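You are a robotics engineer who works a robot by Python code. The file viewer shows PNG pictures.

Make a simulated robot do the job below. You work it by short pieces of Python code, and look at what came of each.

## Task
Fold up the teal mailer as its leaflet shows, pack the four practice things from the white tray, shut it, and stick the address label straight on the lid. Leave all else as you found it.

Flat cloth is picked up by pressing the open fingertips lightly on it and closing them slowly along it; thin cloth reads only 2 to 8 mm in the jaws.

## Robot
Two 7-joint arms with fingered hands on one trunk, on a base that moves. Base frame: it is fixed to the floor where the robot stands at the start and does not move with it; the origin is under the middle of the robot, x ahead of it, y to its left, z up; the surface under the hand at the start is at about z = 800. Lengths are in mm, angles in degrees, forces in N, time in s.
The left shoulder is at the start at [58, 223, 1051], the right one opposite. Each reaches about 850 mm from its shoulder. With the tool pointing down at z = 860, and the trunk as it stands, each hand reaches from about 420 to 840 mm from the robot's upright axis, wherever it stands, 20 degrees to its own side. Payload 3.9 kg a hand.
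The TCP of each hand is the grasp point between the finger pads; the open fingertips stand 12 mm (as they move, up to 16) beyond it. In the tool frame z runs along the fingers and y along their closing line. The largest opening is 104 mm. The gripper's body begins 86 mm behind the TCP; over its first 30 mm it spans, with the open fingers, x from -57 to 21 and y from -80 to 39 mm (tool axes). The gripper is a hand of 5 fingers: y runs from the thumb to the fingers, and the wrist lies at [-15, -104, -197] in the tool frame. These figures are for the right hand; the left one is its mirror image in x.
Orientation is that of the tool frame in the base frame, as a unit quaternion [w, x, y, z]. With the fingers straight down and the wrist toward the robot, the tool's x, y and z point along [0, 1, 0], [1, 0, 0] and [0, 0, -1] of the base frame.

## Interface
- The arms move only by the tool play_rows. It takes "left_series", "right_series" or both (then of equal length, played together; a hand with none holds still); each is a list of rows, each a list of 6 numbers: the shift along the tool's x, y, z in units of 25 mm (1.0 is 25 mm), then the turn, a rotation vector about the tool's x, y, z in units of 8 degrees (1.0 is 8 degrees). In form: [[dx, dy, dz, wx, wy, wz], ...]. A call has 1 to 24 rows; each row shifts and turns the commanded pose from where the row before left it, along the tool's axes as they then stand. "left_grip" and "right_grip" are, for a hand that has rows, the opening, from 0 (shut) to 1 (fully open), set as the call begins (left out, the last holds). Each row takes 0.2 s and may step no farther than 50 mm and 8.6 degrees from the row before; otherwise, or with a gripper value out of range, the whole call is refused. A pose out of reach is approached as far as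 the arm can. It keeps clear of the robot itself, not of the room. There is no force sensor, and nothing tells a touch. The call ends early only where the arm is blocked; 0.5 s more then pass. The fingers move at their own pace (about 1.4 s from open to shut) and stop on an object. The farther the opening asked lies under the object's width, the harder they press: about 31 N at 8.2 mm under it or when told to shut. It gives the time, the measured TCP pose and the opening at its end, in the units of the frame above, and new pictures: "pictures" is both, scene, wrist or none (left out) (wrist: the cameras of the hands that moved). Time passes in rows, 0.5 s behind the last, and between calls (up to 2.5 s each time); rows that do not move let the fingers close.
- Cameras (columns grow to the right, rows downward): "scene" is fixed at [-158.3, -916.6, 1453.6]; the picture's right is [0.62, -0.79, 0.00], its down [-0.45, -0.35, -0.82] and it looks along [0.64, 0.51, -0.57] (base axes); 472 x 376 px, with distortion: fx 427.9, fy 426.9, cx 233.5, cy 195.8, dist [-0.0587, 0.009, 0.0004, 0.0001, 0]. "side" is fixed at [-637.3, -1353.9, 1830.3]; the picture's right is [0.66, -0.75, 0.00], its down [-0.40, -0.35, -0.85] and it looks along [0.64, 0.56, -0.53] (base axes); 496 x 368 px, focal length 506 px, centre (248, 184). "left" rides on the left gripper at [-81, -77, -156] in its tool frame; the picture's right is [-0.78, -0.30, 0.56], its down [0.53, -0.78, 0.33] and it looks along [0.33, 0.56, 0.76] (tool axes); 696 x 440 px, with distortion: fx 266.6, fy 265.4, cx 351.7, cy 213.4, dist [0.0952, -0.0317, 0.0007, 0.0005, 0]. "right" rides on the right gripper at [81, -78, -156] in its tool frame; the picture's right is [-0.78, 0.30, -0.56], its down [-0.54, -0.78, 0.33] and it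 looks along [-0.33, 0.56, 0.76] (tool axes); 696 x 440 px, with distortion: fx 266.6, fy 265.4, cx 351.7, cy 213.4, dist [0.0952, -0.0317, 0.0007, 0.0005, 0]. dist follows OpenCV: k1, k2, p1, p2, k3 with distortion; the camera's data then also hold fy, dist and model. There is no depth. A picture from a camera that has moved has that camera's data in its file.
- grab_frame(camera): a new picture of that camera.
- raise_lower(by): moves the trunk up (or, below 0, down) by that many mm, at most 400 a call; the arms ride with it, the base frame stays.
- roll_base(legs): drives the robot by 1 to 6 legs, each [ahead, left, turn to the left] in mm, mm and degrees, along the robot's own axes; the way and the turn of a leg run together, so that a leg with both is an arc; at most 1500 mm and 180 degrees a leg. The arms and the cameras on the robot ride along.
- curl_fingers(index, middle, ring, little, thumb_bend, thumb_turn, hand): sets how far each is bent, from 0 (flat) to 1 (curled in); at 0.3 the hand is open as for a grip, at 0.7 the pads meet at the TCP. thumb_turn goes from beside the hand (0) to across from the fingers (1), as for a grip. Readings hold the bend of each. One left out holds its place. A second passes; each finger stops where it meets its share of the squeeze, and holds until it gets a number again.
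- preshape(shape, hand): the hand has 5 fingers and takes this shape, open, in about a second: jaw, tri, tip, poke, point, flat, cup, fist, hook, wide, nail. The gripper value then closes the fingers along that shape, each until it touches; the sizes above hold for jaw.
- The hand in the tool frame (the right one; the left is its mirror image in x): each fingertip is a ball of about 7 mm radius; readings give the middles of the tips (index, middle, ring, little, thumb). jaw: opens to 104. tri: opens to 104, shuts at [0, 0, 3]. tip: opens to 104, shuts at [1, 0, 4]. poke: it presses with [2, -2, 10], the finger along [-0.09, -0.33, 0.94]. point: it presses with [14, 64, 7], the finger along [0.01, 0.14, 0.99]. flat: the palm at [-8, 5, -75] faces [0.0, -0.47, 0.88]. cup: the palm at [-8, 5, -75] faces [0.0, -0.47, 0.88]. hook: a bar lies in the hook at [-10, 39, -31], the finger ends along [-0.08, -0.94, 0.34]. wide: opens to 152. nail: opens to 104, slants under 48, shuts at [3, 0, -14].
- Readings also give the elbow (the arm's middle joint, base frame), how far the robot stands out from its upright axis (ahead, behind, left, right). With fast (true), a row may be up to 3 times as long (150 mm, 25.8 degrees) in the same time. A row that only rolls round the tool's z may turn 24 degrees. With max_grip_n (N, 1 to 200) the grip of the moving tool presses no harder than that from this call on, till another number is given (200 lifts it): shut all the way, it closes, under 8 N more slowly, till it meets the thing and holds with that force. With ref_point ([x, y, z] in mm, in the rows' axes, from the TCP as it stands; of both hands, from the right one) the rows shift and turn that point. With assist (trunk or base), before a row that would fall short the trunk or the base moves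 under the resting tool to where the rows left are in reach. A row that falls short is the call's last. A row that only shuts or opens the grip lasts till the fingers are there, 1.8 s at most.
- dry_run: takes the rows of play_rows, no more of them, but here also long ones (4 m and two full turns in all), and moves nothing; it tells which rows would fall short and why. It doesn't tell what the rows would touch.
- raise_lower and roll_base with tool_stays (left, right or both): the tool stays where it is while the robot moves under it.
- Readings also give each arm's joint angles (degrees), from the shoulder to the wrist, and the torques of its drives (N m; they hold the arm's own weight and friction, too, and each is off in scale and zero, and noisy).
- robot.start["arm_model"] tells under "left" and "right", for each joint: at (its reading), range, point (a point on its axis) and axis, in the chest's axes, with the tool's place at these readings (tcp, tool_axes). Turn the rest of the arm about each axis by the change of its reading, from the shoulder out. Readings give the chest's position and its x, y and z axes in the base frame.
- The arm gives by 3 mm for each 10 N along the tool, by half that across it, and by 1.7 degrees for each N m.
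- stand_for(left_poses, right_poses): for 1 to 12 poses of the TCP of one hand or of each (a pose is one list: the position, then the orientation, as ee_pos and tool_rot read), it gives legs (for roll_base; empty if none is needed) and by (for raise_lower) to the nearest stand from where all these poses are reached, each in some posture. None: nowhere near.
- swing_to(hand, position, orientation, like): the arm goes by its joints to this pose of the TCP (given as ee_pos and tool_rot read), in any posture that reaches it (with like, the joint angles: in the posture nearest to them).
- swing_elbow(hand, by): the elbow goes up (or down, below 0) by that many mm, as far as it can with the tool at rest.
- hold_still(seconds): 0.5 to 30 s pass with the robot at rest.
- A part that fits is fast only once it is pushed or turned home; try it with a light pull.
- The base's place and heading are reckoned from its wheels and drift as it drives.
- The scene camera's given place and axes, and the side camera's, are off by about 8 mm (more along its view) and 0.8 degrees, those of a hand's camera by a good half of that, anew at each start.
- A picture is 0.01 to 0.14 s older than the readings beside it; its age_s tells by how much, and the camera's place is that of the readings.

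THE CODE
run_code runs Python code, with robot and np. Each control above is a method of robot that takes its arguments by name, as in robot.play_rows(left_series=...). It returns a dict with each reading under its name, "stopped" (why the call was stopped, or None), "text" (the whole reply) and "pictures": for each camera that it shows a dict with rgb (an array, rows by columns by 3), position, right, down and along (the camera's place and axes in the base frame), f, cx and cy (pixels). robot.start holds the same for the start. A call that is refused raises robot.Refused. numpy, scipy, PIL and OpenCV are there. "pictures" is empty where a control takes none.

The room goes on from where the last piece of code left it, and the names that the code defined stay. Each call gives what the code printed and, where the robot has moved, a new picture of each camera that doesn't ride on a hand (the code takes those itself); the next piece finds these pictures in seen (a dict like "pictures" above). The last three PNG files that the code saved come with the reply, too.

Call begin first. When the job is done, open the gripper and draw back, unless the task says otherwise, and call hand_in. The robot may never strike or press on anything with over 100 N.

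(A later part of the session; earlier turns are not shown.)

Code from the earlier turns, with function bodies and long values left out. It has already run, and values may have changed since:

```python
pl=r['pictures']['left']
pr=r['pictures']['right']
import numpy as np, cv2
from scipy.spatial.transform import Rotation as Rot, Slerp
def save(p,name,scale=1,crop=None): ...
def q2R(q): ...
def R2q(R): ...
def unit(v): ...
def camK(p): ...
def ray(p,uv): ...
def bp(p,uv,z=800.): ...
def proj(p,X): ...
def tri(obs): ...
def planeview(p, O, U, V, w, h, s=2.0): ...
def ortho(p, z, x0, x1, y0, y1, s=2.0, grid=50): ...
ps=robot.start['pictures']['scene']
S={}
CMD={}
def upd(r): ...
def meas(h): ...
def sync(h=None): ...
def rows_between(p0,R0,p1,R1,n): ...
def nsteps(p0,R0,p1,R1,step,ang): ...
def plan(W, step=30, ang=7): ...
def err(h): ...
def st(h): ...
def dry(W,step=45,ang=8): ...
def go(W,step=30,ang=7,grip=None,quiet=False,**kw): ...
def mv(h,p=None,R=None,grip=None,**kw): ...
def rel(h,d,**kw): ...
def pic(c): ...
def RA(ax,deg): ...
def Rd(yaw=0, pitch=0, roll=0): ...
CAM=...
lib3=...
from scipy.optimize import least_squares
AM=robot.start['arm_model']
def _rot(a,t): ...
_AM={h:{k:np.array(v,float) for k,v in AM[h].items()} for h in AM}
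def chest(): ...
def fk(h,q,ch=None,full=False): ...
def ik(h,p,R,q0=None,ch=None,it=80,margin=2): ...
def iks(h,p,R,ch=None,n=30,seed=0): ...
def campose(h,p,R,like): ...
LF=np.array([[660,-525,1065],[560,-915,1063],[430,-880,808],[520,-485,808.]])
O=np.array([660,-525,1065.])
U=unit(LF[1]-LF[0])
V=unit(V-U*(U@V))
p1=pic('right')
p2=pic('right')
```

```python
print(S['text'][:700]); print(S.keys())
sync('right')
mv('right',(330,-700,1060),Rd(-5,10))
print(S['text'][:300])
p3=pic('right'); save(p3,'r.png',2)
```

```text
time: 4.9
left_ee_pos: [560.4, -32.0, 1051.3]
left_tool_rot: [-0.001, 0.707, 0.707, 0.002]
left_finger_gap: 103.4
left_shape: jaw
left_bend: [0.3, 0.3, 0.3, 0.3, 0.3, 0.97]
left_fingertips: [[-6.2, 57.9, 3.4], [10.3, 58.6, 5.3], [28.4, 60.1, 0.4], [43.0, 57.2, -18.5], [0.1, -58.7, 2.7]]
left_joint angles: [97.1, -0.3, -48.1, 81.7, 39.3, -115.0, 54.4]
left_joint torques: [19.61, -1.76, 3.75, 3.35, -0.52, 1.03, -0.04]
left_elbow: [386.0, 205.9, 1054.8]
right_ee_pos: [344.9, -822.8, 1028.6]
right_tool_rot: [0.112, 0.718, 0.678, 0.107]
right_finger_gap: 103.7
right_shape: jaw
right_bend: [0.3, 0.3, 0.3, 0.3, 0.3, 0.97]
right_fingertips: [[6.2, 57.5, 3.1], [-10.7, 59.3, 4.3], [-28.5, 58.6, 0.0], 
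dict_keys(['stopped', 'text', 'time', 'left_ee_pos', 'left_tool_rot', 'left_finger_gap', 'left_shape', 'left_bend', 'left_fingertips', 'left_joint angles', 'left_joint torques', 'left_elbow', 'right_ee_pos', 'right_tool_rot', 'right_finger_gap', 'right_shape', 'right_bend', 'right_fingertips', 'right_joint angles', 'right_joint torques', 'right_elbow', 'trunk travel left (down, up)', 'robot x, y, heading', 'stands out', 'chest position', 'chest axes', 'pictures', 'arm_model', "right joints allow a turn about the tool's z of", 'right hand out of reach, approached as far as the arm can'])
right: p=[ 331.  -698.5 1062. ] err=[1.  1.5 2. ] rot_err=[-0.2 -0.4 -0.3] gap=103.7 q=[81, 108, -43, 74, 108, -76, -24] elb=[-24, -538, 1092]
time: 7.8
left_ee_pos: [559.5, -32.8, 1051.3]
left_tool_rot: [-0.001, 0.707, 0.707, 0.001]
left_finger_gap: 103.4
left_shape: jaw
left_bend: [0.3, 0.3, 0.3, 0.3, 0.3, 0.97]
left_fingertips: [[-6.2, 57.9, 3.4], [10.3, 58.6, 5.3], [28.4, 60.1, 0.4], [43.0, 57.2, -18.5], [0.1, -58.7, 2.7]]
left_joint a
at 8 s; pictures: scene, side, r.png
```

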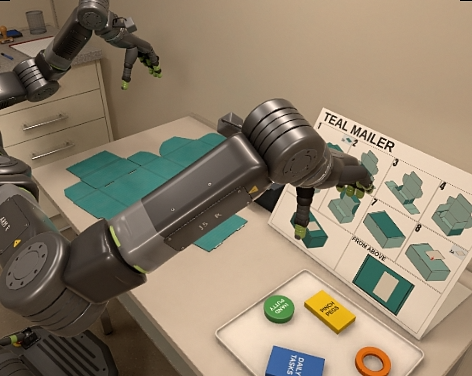

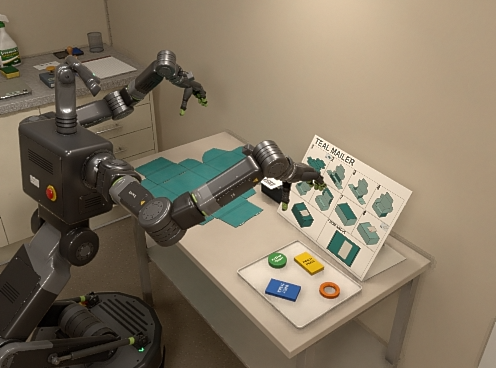

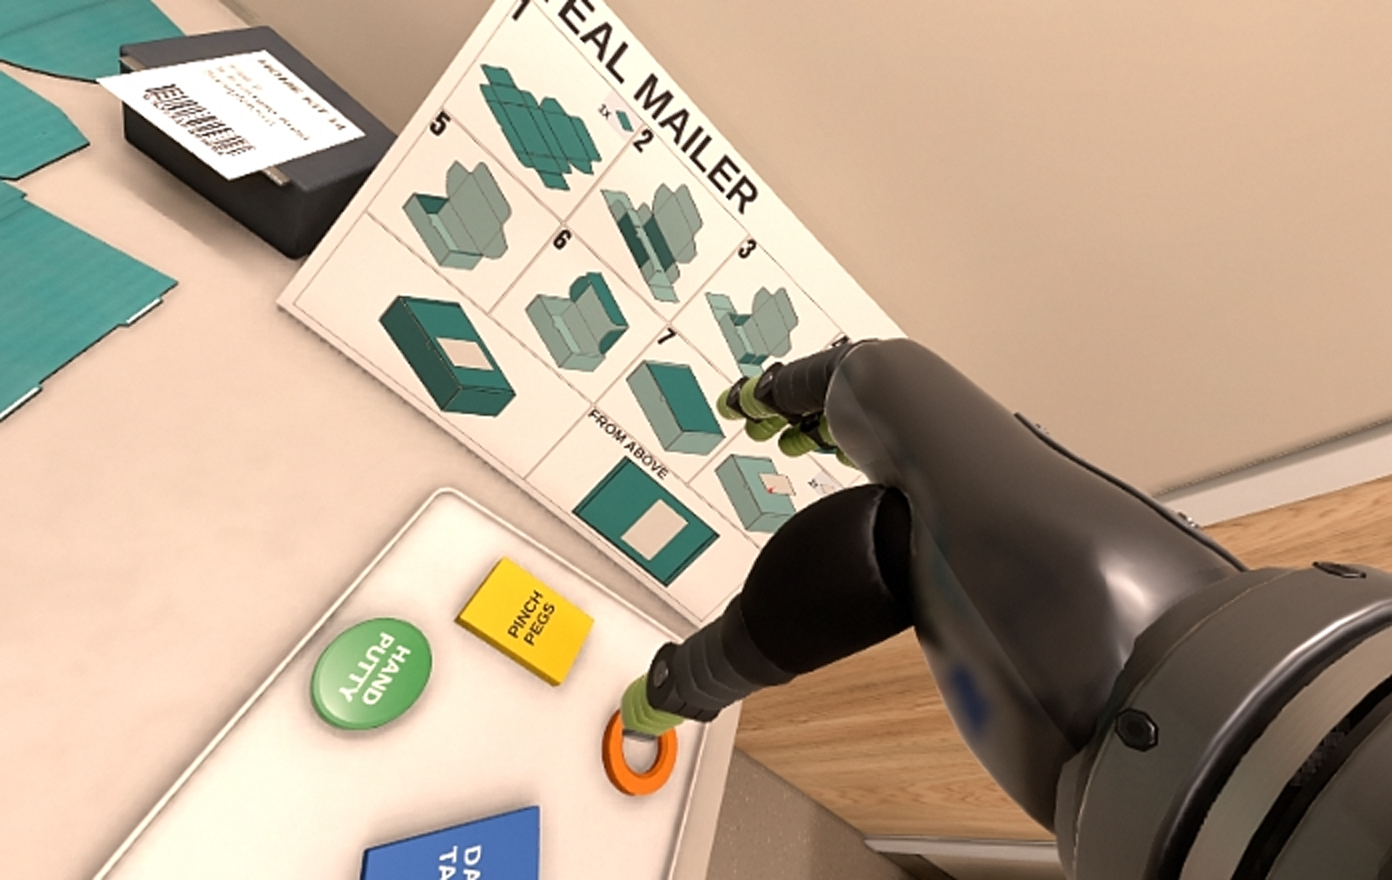

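```python
print({k:v for k,v in S.items() if 'allow' in k or 'reach' in k})
STD=set(robot.start.keys())
def upd(r):
    global LAST
    LAST=r
    for k,v in r.items():
        if k in STD and k!='pictures': S[k]=v
    return r
def extra(r): return {k:v for k,v in r.items() if k not in STD and 'allow' not in k}
def go(W,step=30,ang=7,grip=None,quiet=False,**kw):
    rows,poses=plan(W,step,ang); n=len(next(iter(rows.values())))
    for i in range(0,n,24):
        a={h+'_series':rows[h][i:i+24] for h in W}
        if grip and i==0:
            for h in grip: a[h+'_grip']=float(grip[h])
        r=upd(robot.play_rows(**a,**kw)); ex=extra(r)
        if ex: print('EXTRA',ex)
        if r['stopped'] or any('reach' in k for k in ex):
            print('STOPPED',r['stopped'])
            for h in W: CMD[h]=poses[h][min(i+24,n)-1]; st(h); sync(h)
            return False
        for h in W: CMD[h]=poses[h][min(i+24,n)-1]
    if not quiet:
        for h in W: st(h)
    return True
sync('right')
mv('right',(480,-470,1000),Rd(0,0))
p4=pic('right'); save(p4,'r.png',2)
mv('right',(450,-330,930),Rd(0,0))
p5=pic('right'); save(p5,'r2.png',2)
```

```text
{"right joints allow a turn about the tool's z of": [170.0, -40.0], 'right hand out of reach, approached as far as the arm can': 'row 4 (row 4: the arm is stretched; short by 15.0 mm and 1.0 degrees)'}
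right: p=[ 477.9 -469.8  998.6] err=[-2.1  0.2 -1.4] rot_err=[0.2 0.3 0.2] gap=103.7 q=[77, 81, -37, 101, 82, -86, 16] elb=[120, -546, 1042]
right: p=[ 446.6 -329.5  928. ] err=[-3.4  0.5 -2. ] rot_err=[0.2 0.3 0.3] gap=103.7 q=[70, 78, -41, 127, 71, -84, 44] elb=[135, -538, 1022]
at 12 s; pictures: scene, side, r.png, r2.png
```

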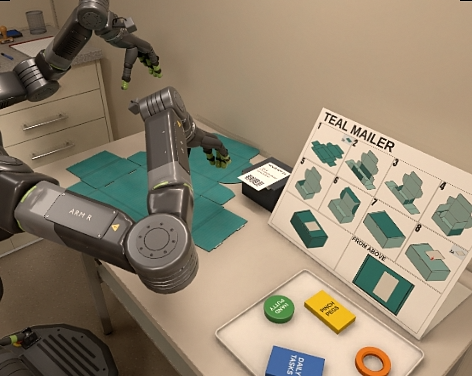

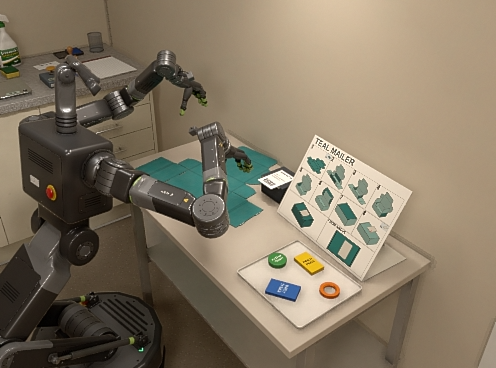

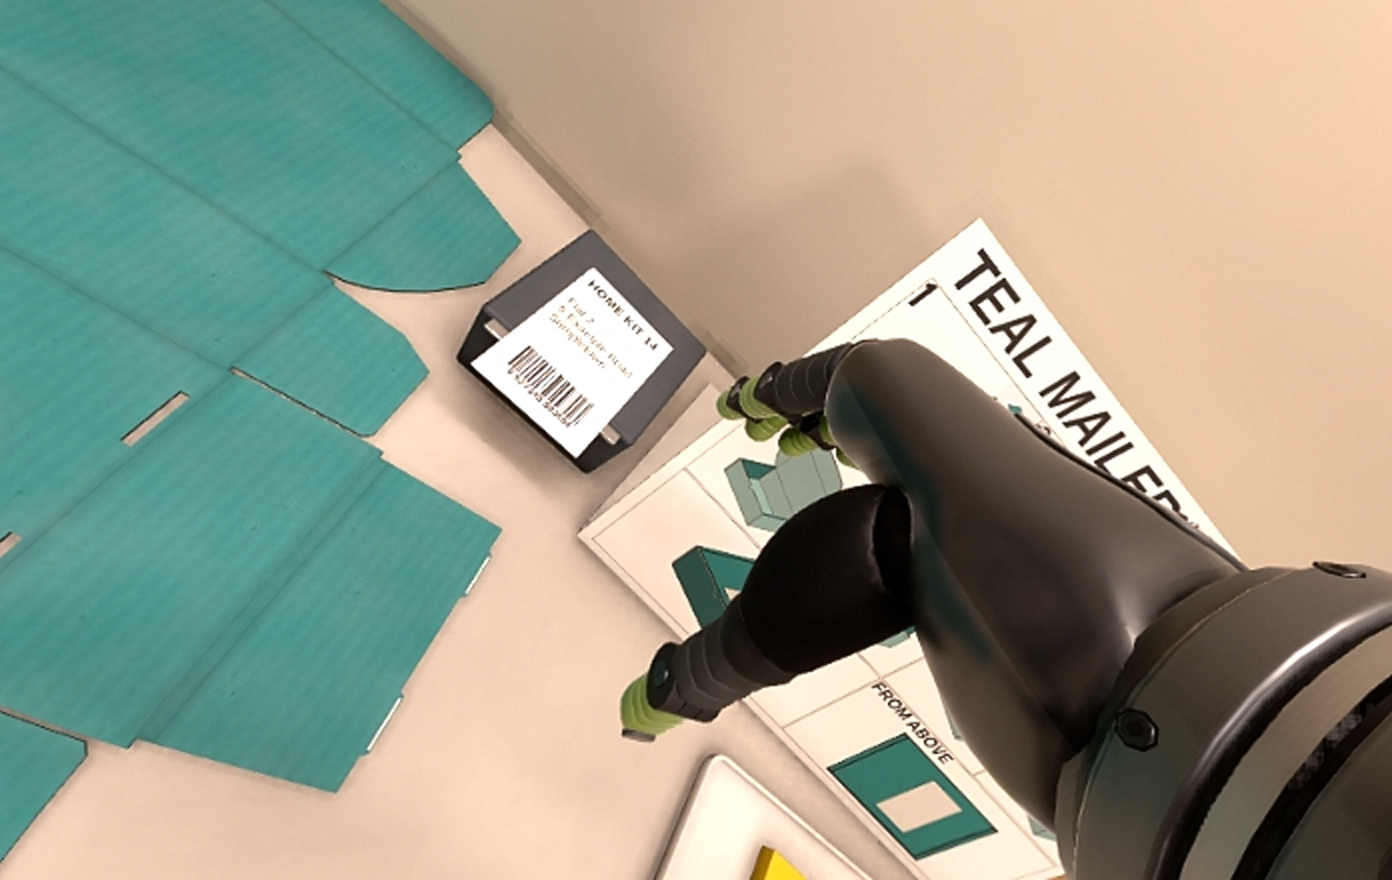

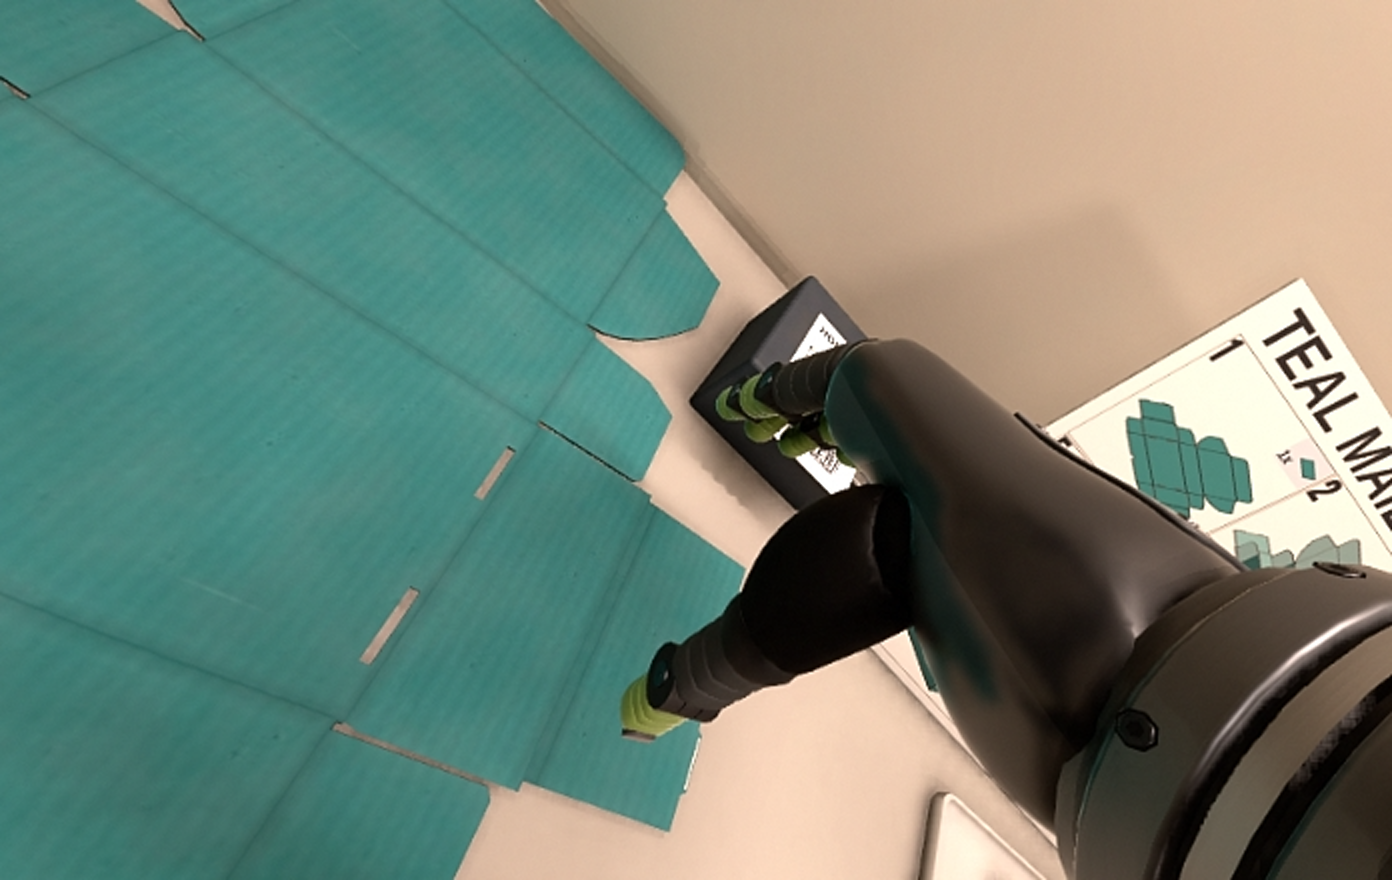

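```python
V_={'right':[],'left':[]}
def snap(h):
    p=pic(h); p['tcp']=meas(h); V_[h].append(p); return p
sync()
mv('left',(520,150,1060),Rd(0,0))
snap('left')
for p,R in [((400,-330,1000),Rd(0,-15)),((450,-250,1000),Rd(35,-10)),((500,-250,1000),Rd(60,0))]:
    if not mv('right',p,R): break
    snap('right')
for i,p in enumerate(V_['right']): save(ortho(p,801,220,860,-500,200,1.6),f'o{i}.png')
```

```text
left: p=[ 520.3  151.3 1061.1] err=[0.3 1.3 1.1] rot_err=[0.2 0.  0. ] gap=103.9 q=[110, 38, -64, 105, 72, -103, 60] elb=[320, 412, 1110]
right: p=[ 399.7 -330.3  999.4] err=[-0.3 -0.3 -0.6] rot_err=[-0.2 -0.1  0.1] gap=103.7 q=[88, 70, -41, 119, 88, -110, 44] elb=[184, -526, 1041]
right: p=[ 451.6 -250.  1000.3] err=[1.6 0.  0.3] rot_err=[-0.1 -0.2  0. ] gap=103.7 q=[90, 57, -46, 112, 90, -100, 17] elb=[245, -493, 1035]
right: p=[ 501.6 -249.2  999.5] err=[ 1.6  0.8 -0.5] rot_err=[-0.4 -0.1 -0. ] gap=103.7 q=[85, 54, -41, 98, 98, -92, -17] elb=[257, -482, 1017]
at 19 s; pictures: scene, side, o0.png, o1.png, o2.png
```

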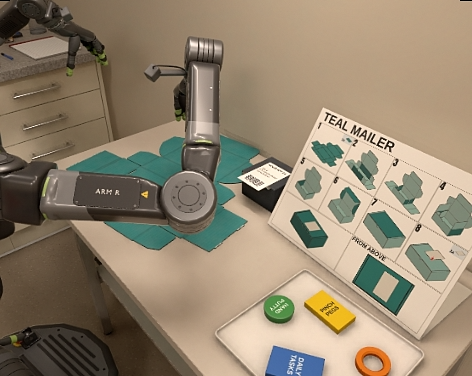

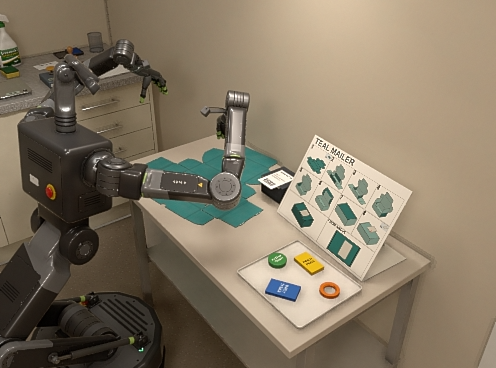

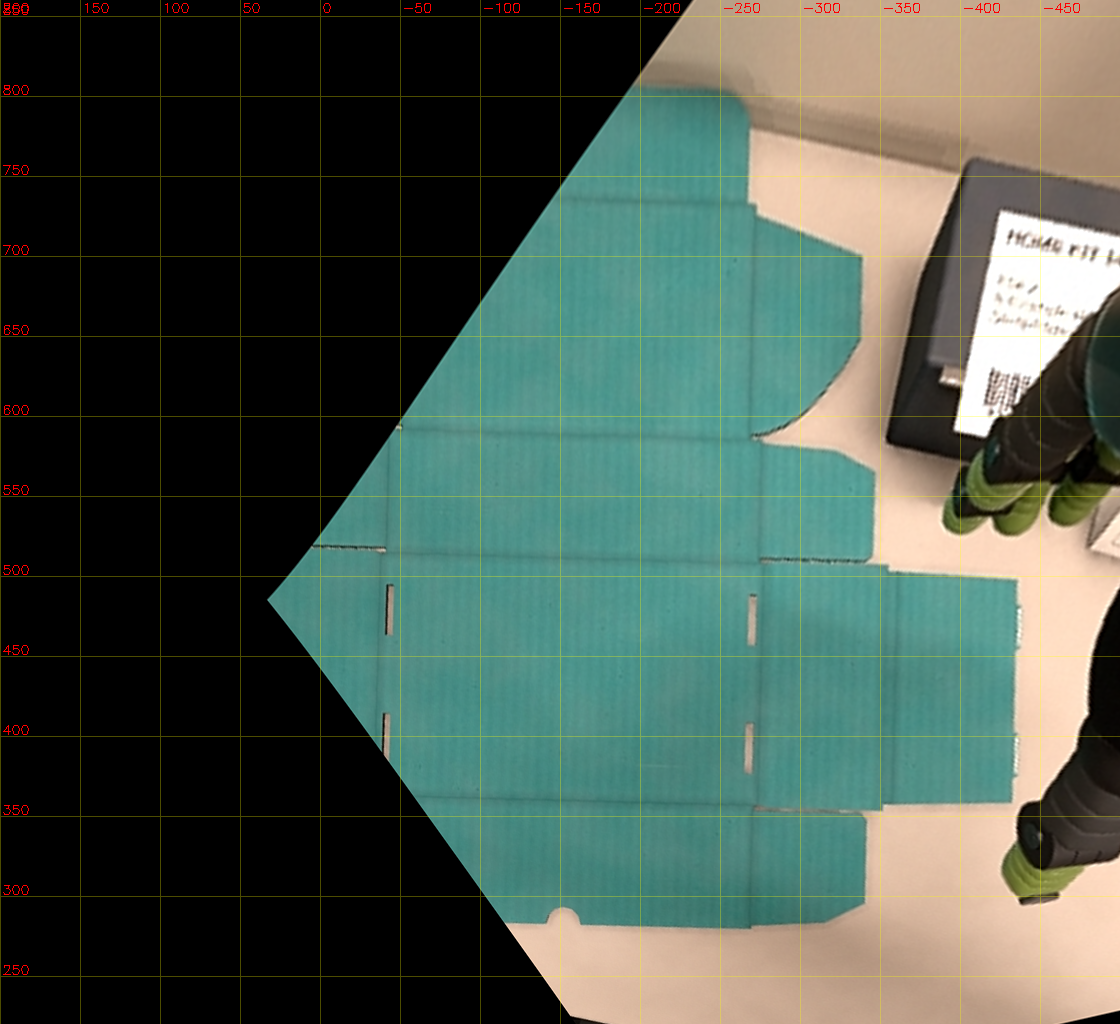

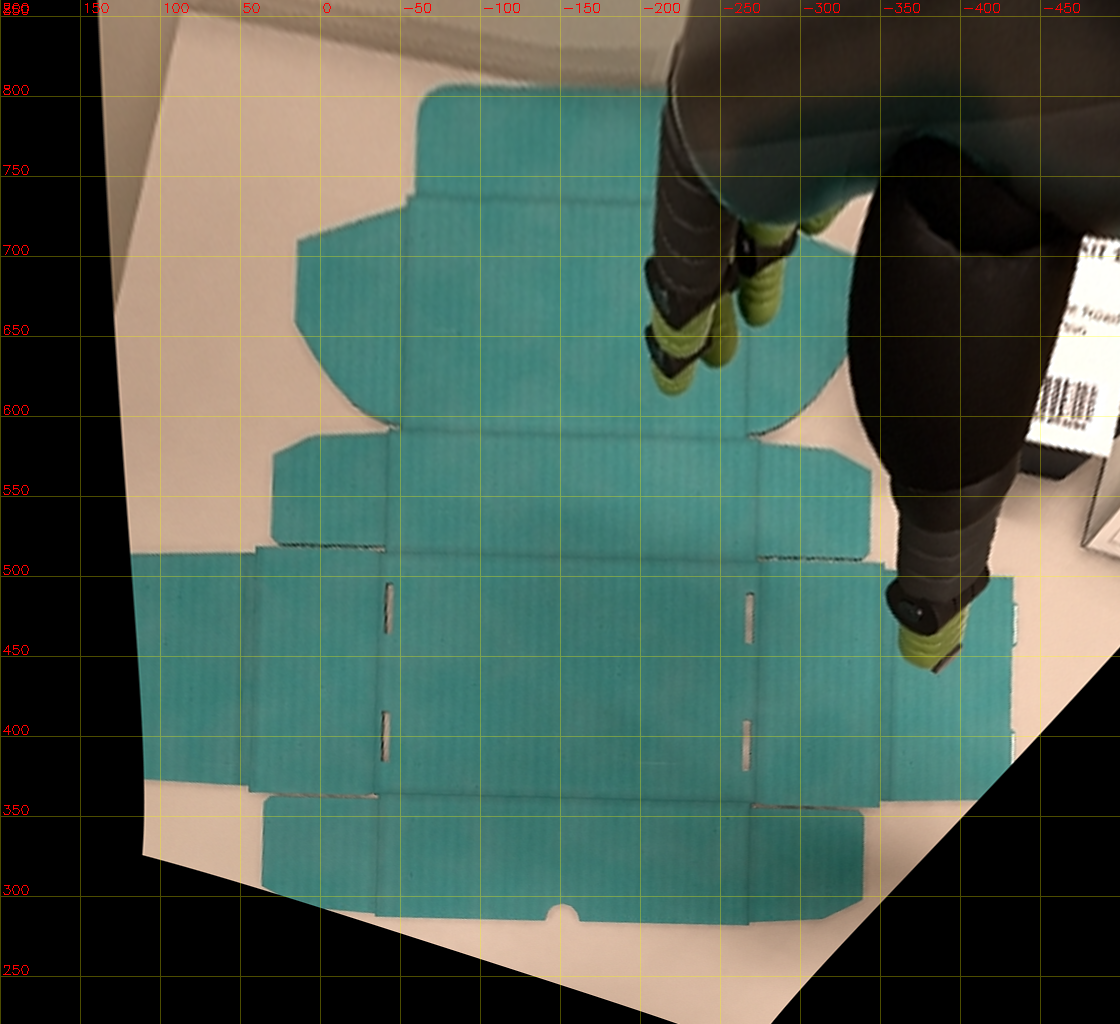

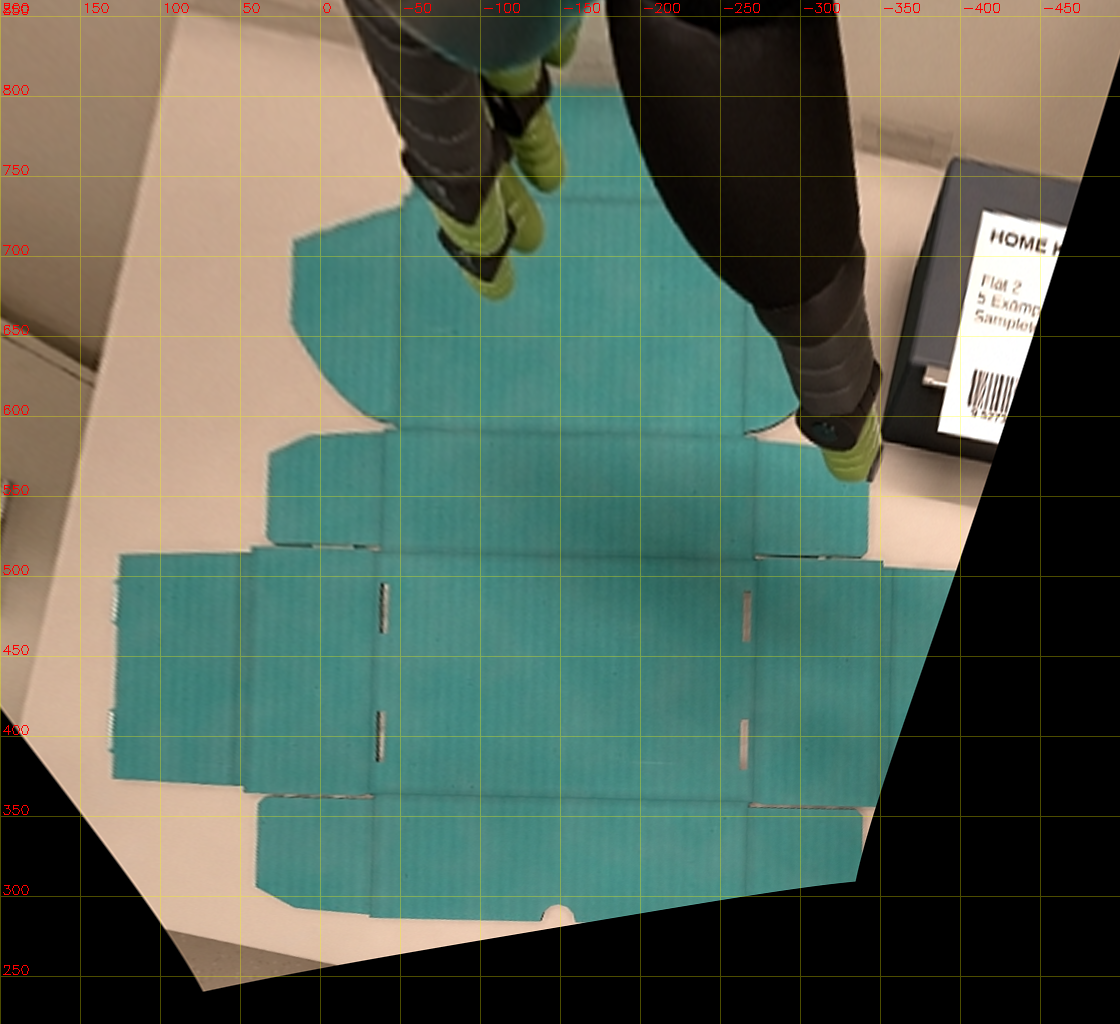

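```python
mv('right',(420,-450,1020),Rd(20,0)); snap('right')
for p,R in [((420,30,1000),Rd(0,-10)),((470,-50,1000),Rd(-35,-5)),((500,-40,1000),Rd(-60,0)),((480,0,920),Rd(-40,0))]:
    if not mv('left',p,R): break
    snap('left')
for i,p in enumerate(V_['left'][-3:]): save(ortho(p,801,220,860,-500,200,1.6),f'o{i}.png')
```

```text
right: p=[ 420.8 -449.9 1020.3] err=[0.8 0.1 0.3] rot_err=[-0.2 -0.3 -0.2] gap=103.7 q=[76, 91, -35, 104, 101, -83, -3] elb=[71, -551, 1066]
left: p=[ 420.2   29.1 1000.8] err=[ 0.2 -0.9  0.8] rot_err=[-0.2 -0.4  0.2] gap=103.9 q=[119, 25, -78, 114, 86, -100, 88] elb=[348, 346, 1152]
left: p=[471.8 -48.4 999.2] err=[ 1.8  1.6 -0.8] rot_err=[ 0.2  0.1 -0. ] gap=103.9 q=[112, 18, -77, 100, 81, -84, 49] elb=[366, 304, 1126]
left: p=[ 500.7  -39.4 1001.3] err=[0.7 0.6 1.3] rot_err=[-0.3  0.2 -0.2] gap=103.9 q=[105, 22, -71, 94, 88, -74, 14] elb=[368, 325, 1092]
left: p=[480.5   1.2 920.1] err=[0.5 1.2 0.1] rot_err=[-0.2  0.2 -0. ] gap=103.9 q=[100, 31, -78, 112, 70, -73, 44] elb=[349, 376, 1060]
at 27 s; pictures: scene, side, o0.png, o1.png, o2.png
```

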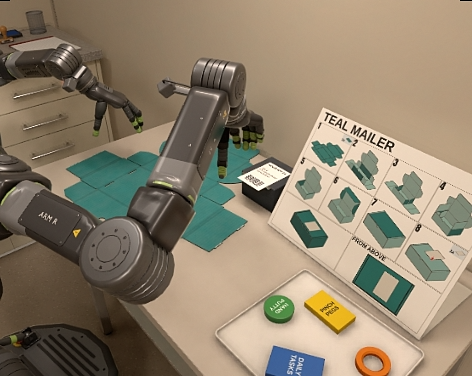

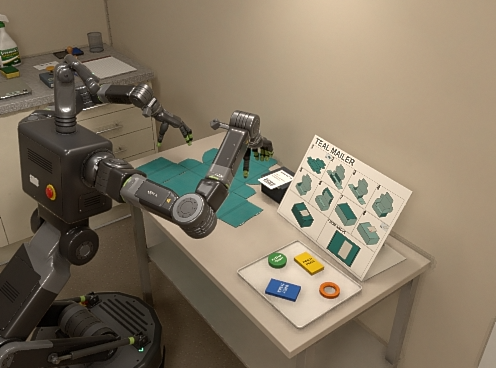

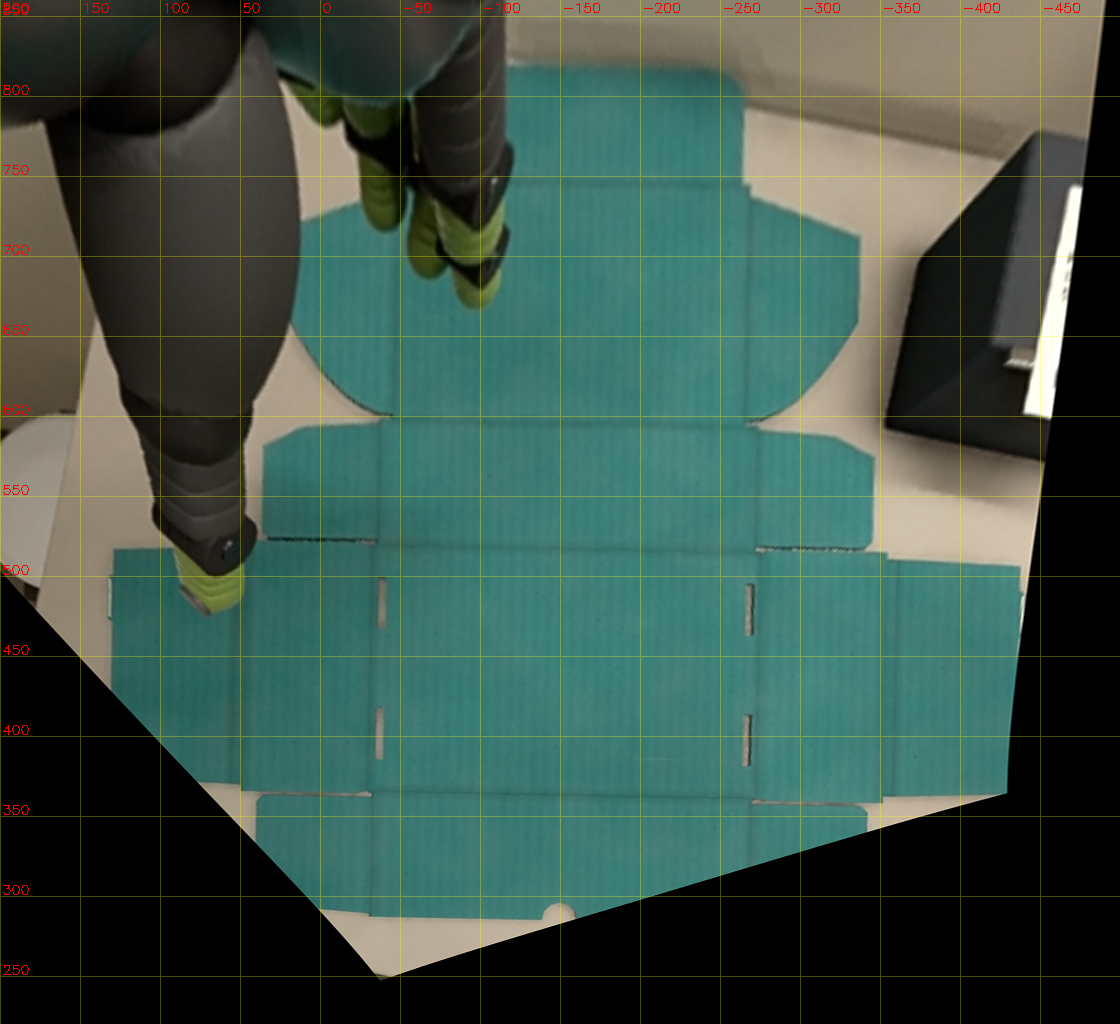

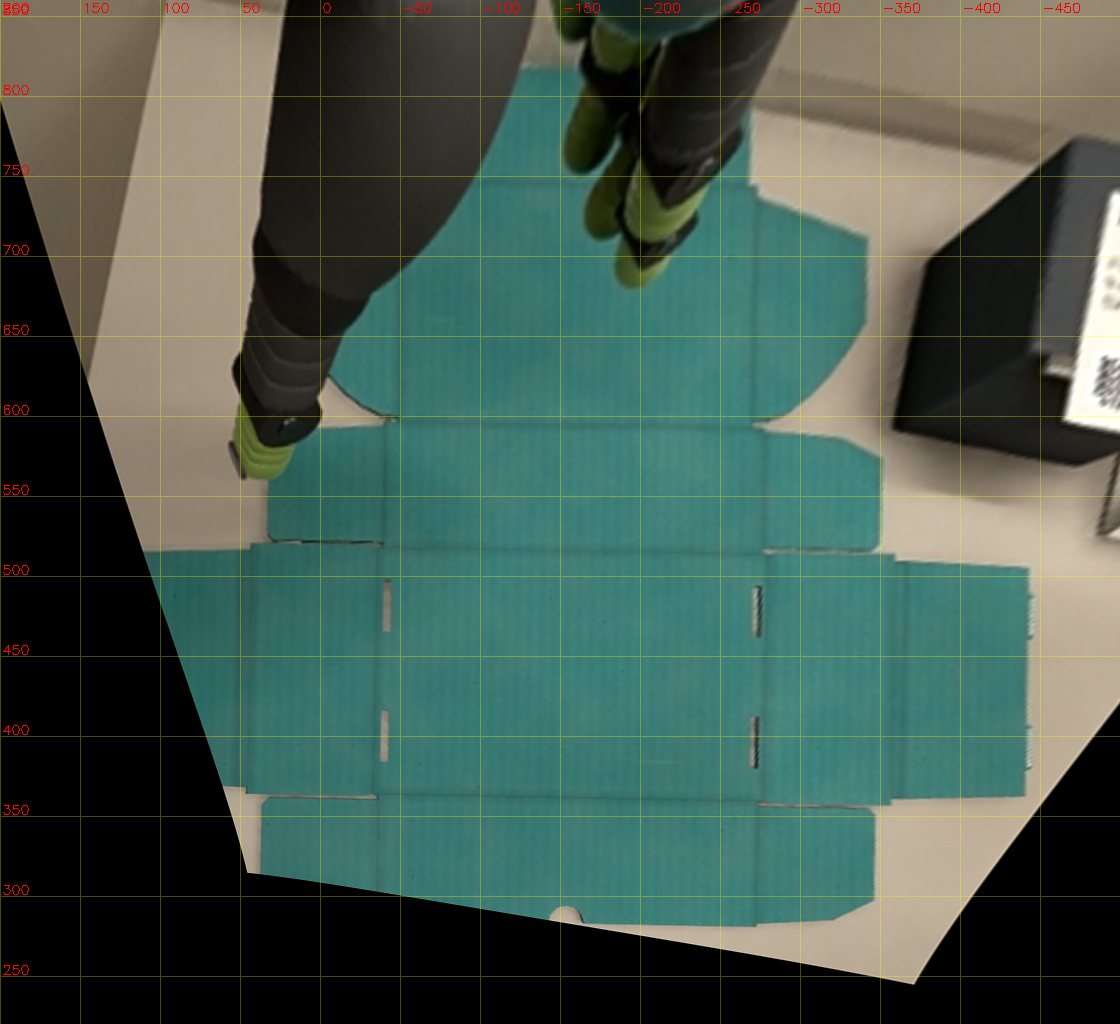

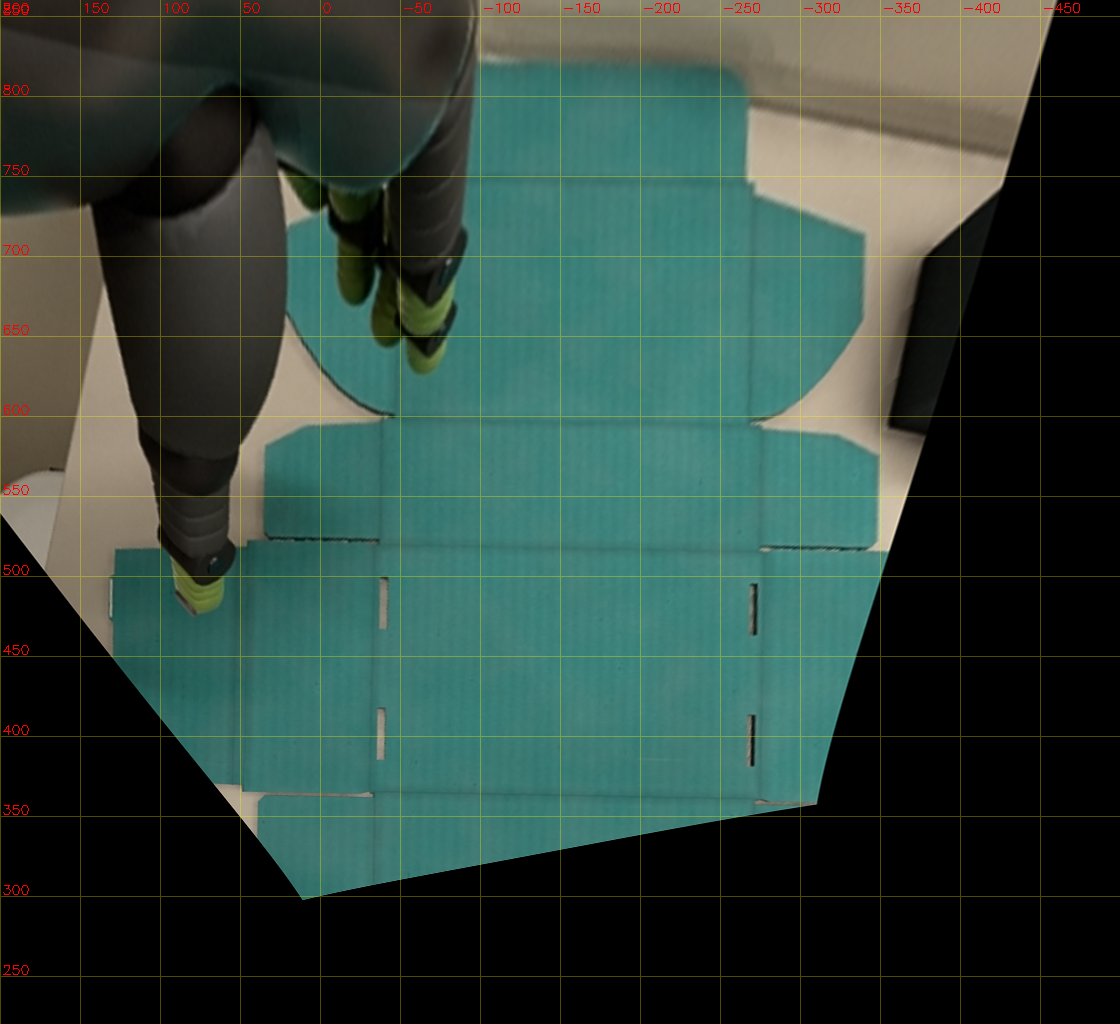

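```python
def px2w(c,r): return np.array([860-r/1.6,200-c/1.6,801.])
refA=V_['right'][1]; refB=V_['right'][2]; refC=V_['right'][0]
feats=[(refA,c) for c in [(297,241),(408,200),(395,427),(274,454),(273,540),(256,549),(389,608),(385,737),(749,618),(746,745),(562,910),(375,914),(749,923),(862,900),(880,803),(870,471),(866,557),(755,438),(1013,578),(265,800),(420,92)]]
feats+=[(refB,c) for c in [(120,556),(113,778),(244,789),(257,886)]]
feats+=[(refC,c) for c in [(862,256),(752,208),(1012,801),(742,98)]]
def tealch(im):
    f=im.astype(np.float32)+5; return np.clip((f[...,0]/f[...,1]),0.3,1.1)
def patch(p,X,w,s=3): return planeview(p,[X[0]+w,X[1]+w,X[2]],[0,-1,0],[-1,0,0],2*w,2*w,s)
views=[('right',p) for p in [pr,p4,p5]+V_['right']]+[('left',p) for p in [pl]+V_['left']]+[('scene',seen['scene']),('scene',ps),('side',seen['side'])]
obs=[];X0=[]
for j,(ref,c) in enumerate(feats):
    X=px2w(*c); X0.append(X); T=tealch(patch(ref,X,20))
    for i,(h,p) in enumerate(views):
        w=40 if h in('scene','side') else 34
        P=patch(p,X,w)
        m=cv2.matchTemplate(tealch(P),T,cv2.TM_CCOEFF_NORMED); _,mx,_,loc=cv2.minMaxLoc(m)
        sub=P[loc[1]:loc[1]+120,loc[0]:loc[0]+120]
        if mx>(0.9 if h in('left','right') else 0.85) and (sub.max(2)<35).mean()<0.02 and 0<loc[0]<m.shape[1]-1 and 0<loc[1]<m.shape[0]-1:
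            Xi=np.array([X[0]+w-20-loc[1]/3,X[1]+w-20-loc[0]/3,801]); obs.append((i,j,proj(p,Xi)))
X0=np.array(X0); print(len(obs),np.bincount([o[0] for o in obs]))
def corr(p,d):
    K,dd,R,c=camK(p); o=dict(p); R2=Rot.from_rotvec(np.radians(d[3:])).as_matrix()@R
    o['position']=c+R.T@d[:3]; o['right'],o['down'],o['along']=R2; return o
names=['right','left','scene','side']
def res(x):
    D={n:x[6*k:6*k+6] for k,n in enumerate(names)}; z=x[24]; XY=x[25:25+2*len(X0)].reshape(-1,2); E=x[25+2*len(X0):].reshape(-1,6)
    out=[]
    for i,(h,p) in enumerate(views):
        oo=[o for o in obs if o[0]==i]
        if not oo: continue
        c=corr(p,D[h]+(E[i] if h in('left','right') else 0)); J=[o[1] for o in oo]
        out.append((proj(c,np.c_[XY[J],np.full(len(J),z)])-np.array([o[2] for o in oo])).ravel()/0.4)
    for n in names: out.append(D[n]/(np.array([3,3,3,.5,.5,.5]) if n in('left','right') else np.array([8,8,12,.8,.8,.8])))
    out.append((E/np.array([.5,.5,.5,.1,.1,.1])).ravel())
    return np.concatenate(out)
x0=np.r_[np.zeros(24),801,X0[:,:2].ravel(),np.zeros(6*len(views))]
sol=least_squares(res,x0,loss='soft_l1')
x=sol.x; np.set_printoptions(precision=2)
DC={n:x[6*k:6*k+6] for k,n in enumerate(names)}; print(DC,x[24]); r_=res(x)[:2*len(obs)]*0.4; print(np.median(abs(r_)),np.percentile(abs(r_),95))
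cov=np.linalg.inv(sol.jac.T@sol.jac); print(np.sqrt(np.diag(cov))[:27])
XY=x[25:25+2*len(X0)].reshape(-1,2); print(XY.round(1).tolist())
np.set_printoptions(precision=1)
```

```text
211 [14 10  8 13 19 18 16 11  9 14 13 16 10 14 20  6]
{'right': array([-3.31, -2.56, -6.02, -0.03, -0.35,  0.31]), 'left': array([ 3.49,  2.97, -0.69,  0.1 , -0.14, -0.15]), 'scene': array([-8.8 ,  3.9 , -0.69,  0.19, -0.17, -0.17]), 'side': array([ 0.71,  2.94, -6.85,  0.23, -0.12,  0.23])} 799.3575223662812
0.09868096616665412 0.34900202943621955
[ 1.42  1.09  1.76  0.11  0.1   0.13  1.46  1.03  1.66  0.12  0.12  0.13  3.28  3.01  3.37  0.13  0.16  0.11  7.15  7.46 11.32  0.23  0.22  0.47  2.15  1.23
  1.2 ]
[[712.7, 22.1], [739.7, -48.1], [594.1, -40.4], [576.6, 35.8], [521.6, 36.3], [515.8, 46.8], [478.6, -37.5], [396.6, -35.6], [473.6, -266.6], [392.4, -264.8], [287.2, -148.2], [284.1, -29.3], [279.3, -267.2], [293.9, -339.1], [355.7, -350.3], [567.7, -343.8], [513.0, -341.4], [588.8, -269.8], [500.6, -434.8], [356.2, 40.0], [809.0, -55.3], [511.3, 129.6], [370.6, 132.5], [363.5, 50.1], [302.6, 41.3], [705.4, -335.7], [735.4, -265.5], [359.1, -432.6], [805.3, -258.6]]
at 27 s; pictures: none, as the robot has not moved
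```

```python
def pic(c):
    p=robot.grab_frame(camera=c)['pictures'][c]; return corr(p,DC[c])
def look_R(h,cam_pos,target,up=(0,0,1),rollo=0):
    al=unit(np.array(target,float)-cam_pos); rt=unit(np.cross(al,up)); dn=np.cross(al,rt)
    Rc=Rot.from_rotvec(al*np.radians(rollo)).as_matrix()@np.array([rt,dn,al]).T
    A=CAM[h][1]; U_,_,Vt=np.linalg.svd(A); A=U_@Vt
    R=Rc@A; return np.array(cam_pos)-R@CAM[h][0],R
mv('left',(470,40,1000),Rd(-30,0,-25))
mv('right',(540,-200,960),Rd(0,0))
upd(robot.preshape(shape='nail',hand='right')); print(S['right_bend'],S['right_fingertips'],S['right_finger_gap'])
ims=[];ims2=[]
for g in [1,0.6,0.45,0.3,0.0]:
    upd(robot.play_rows(right_series=[[0]*6],right_grip=g,max_grip_n=5)); print(g,S['right_bend'],S['right_fingertips'],S['right_finger_gap'])
    a=pic('left'); b=pic('right'); P,R=meas('right')
    ims.append(planeview(a,P+R@np.array([0,90,-130]),-R[:,1],R[:,2],180,160,2.5)); ims2.append(b['rgb'][140:400,270:500])
save(np.vstack([np.hstack(ims[:3]),np.hstack(ims[3:]+[ims[0]*0])]),'a.png'); save(np.hstack(ims2),'b.png',1.5); save(a,'l.png',2)
```

```text
left: p=[ 471.4   42.7 1001. ] err=[1.4 2.7 1. ] rot_err=[-0.3  0.1  0. ] gap=103.9 q=[99, 43, -66, 111, 91, -69, 48] elb=[309, 435, 1058]
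right: p=[ 542.1 -198.7  959.2] err=[ 2.1  1.3 -0.8] rot_err=[-0.1 -0.1  0.1] gap=103.7 q=[87, 44, -53, 111, 58, -100, 52] elb=[304, -441, 1007]
[0.31, 0.9, 0.93, 0.92, 0.33, 0.97] [[0.4, 58.3, 2.3], [-9.4, -2.6, -42.1], [-25.2, -7.0, -52.4], [-36.2, -8.5, -54.9], [-0.9, -59.3, 1.3]] 98.8
1 [0.31, 0.93, 0.95, 0.96, 0.3, 0.97] [[0.5, 58.4, 2.6], [-8.4, -4.3, -47.8], [-24.4, -8.5, -55.1], [-37.2, -7.5, -62.5], [0.0, -60.0, 1.4]] 98.9
0.6 [0.49, 0.93, 0.95, 0.96, 0.38, 1.0] [[0.4, 37.6, -2.9], [-8.4, -4.3, -47.8], [-24.4, -8.5, -55.1], [-37.2, -7.5, -62.5], [-0.4, -39.6, -3.6]] 62.4
0.45 [0.61, 0.93, 0.95, 0.96, 0.39, 1.0] [[0.9, 29.3, -14.2], [-8.4, -4.3, -47.8], [-25.3, -7.3, -55.8], [-36.0, -7.7, -61.6], [0.9, -31.0, -14.2]] 45.3
0.3 [0.7, 0.93, 0.95, 0.96, 0.5, 1.0] [[1.6, 22.3, -13.7], [-8.4, -4.3, -47.8], [-24.9, -6.7, -55.3], [-36.0, -7.7, -61.6], [1.9, -23.3, -14.6]] 31.2
0.0 [0.76, 0.93, 0.95, 0.96, 0.5, 1.0] [[4.4, 4.5, -13.4], [-8.4, -4.3, -47.8], [-24.9, -6.7, -55.3], [-36.0, -7.7, -61.6], [1.5, -7.5, -15.1]] 0.0
at 39 s; pictures: scene, side, a.png, b.png, l.png
```

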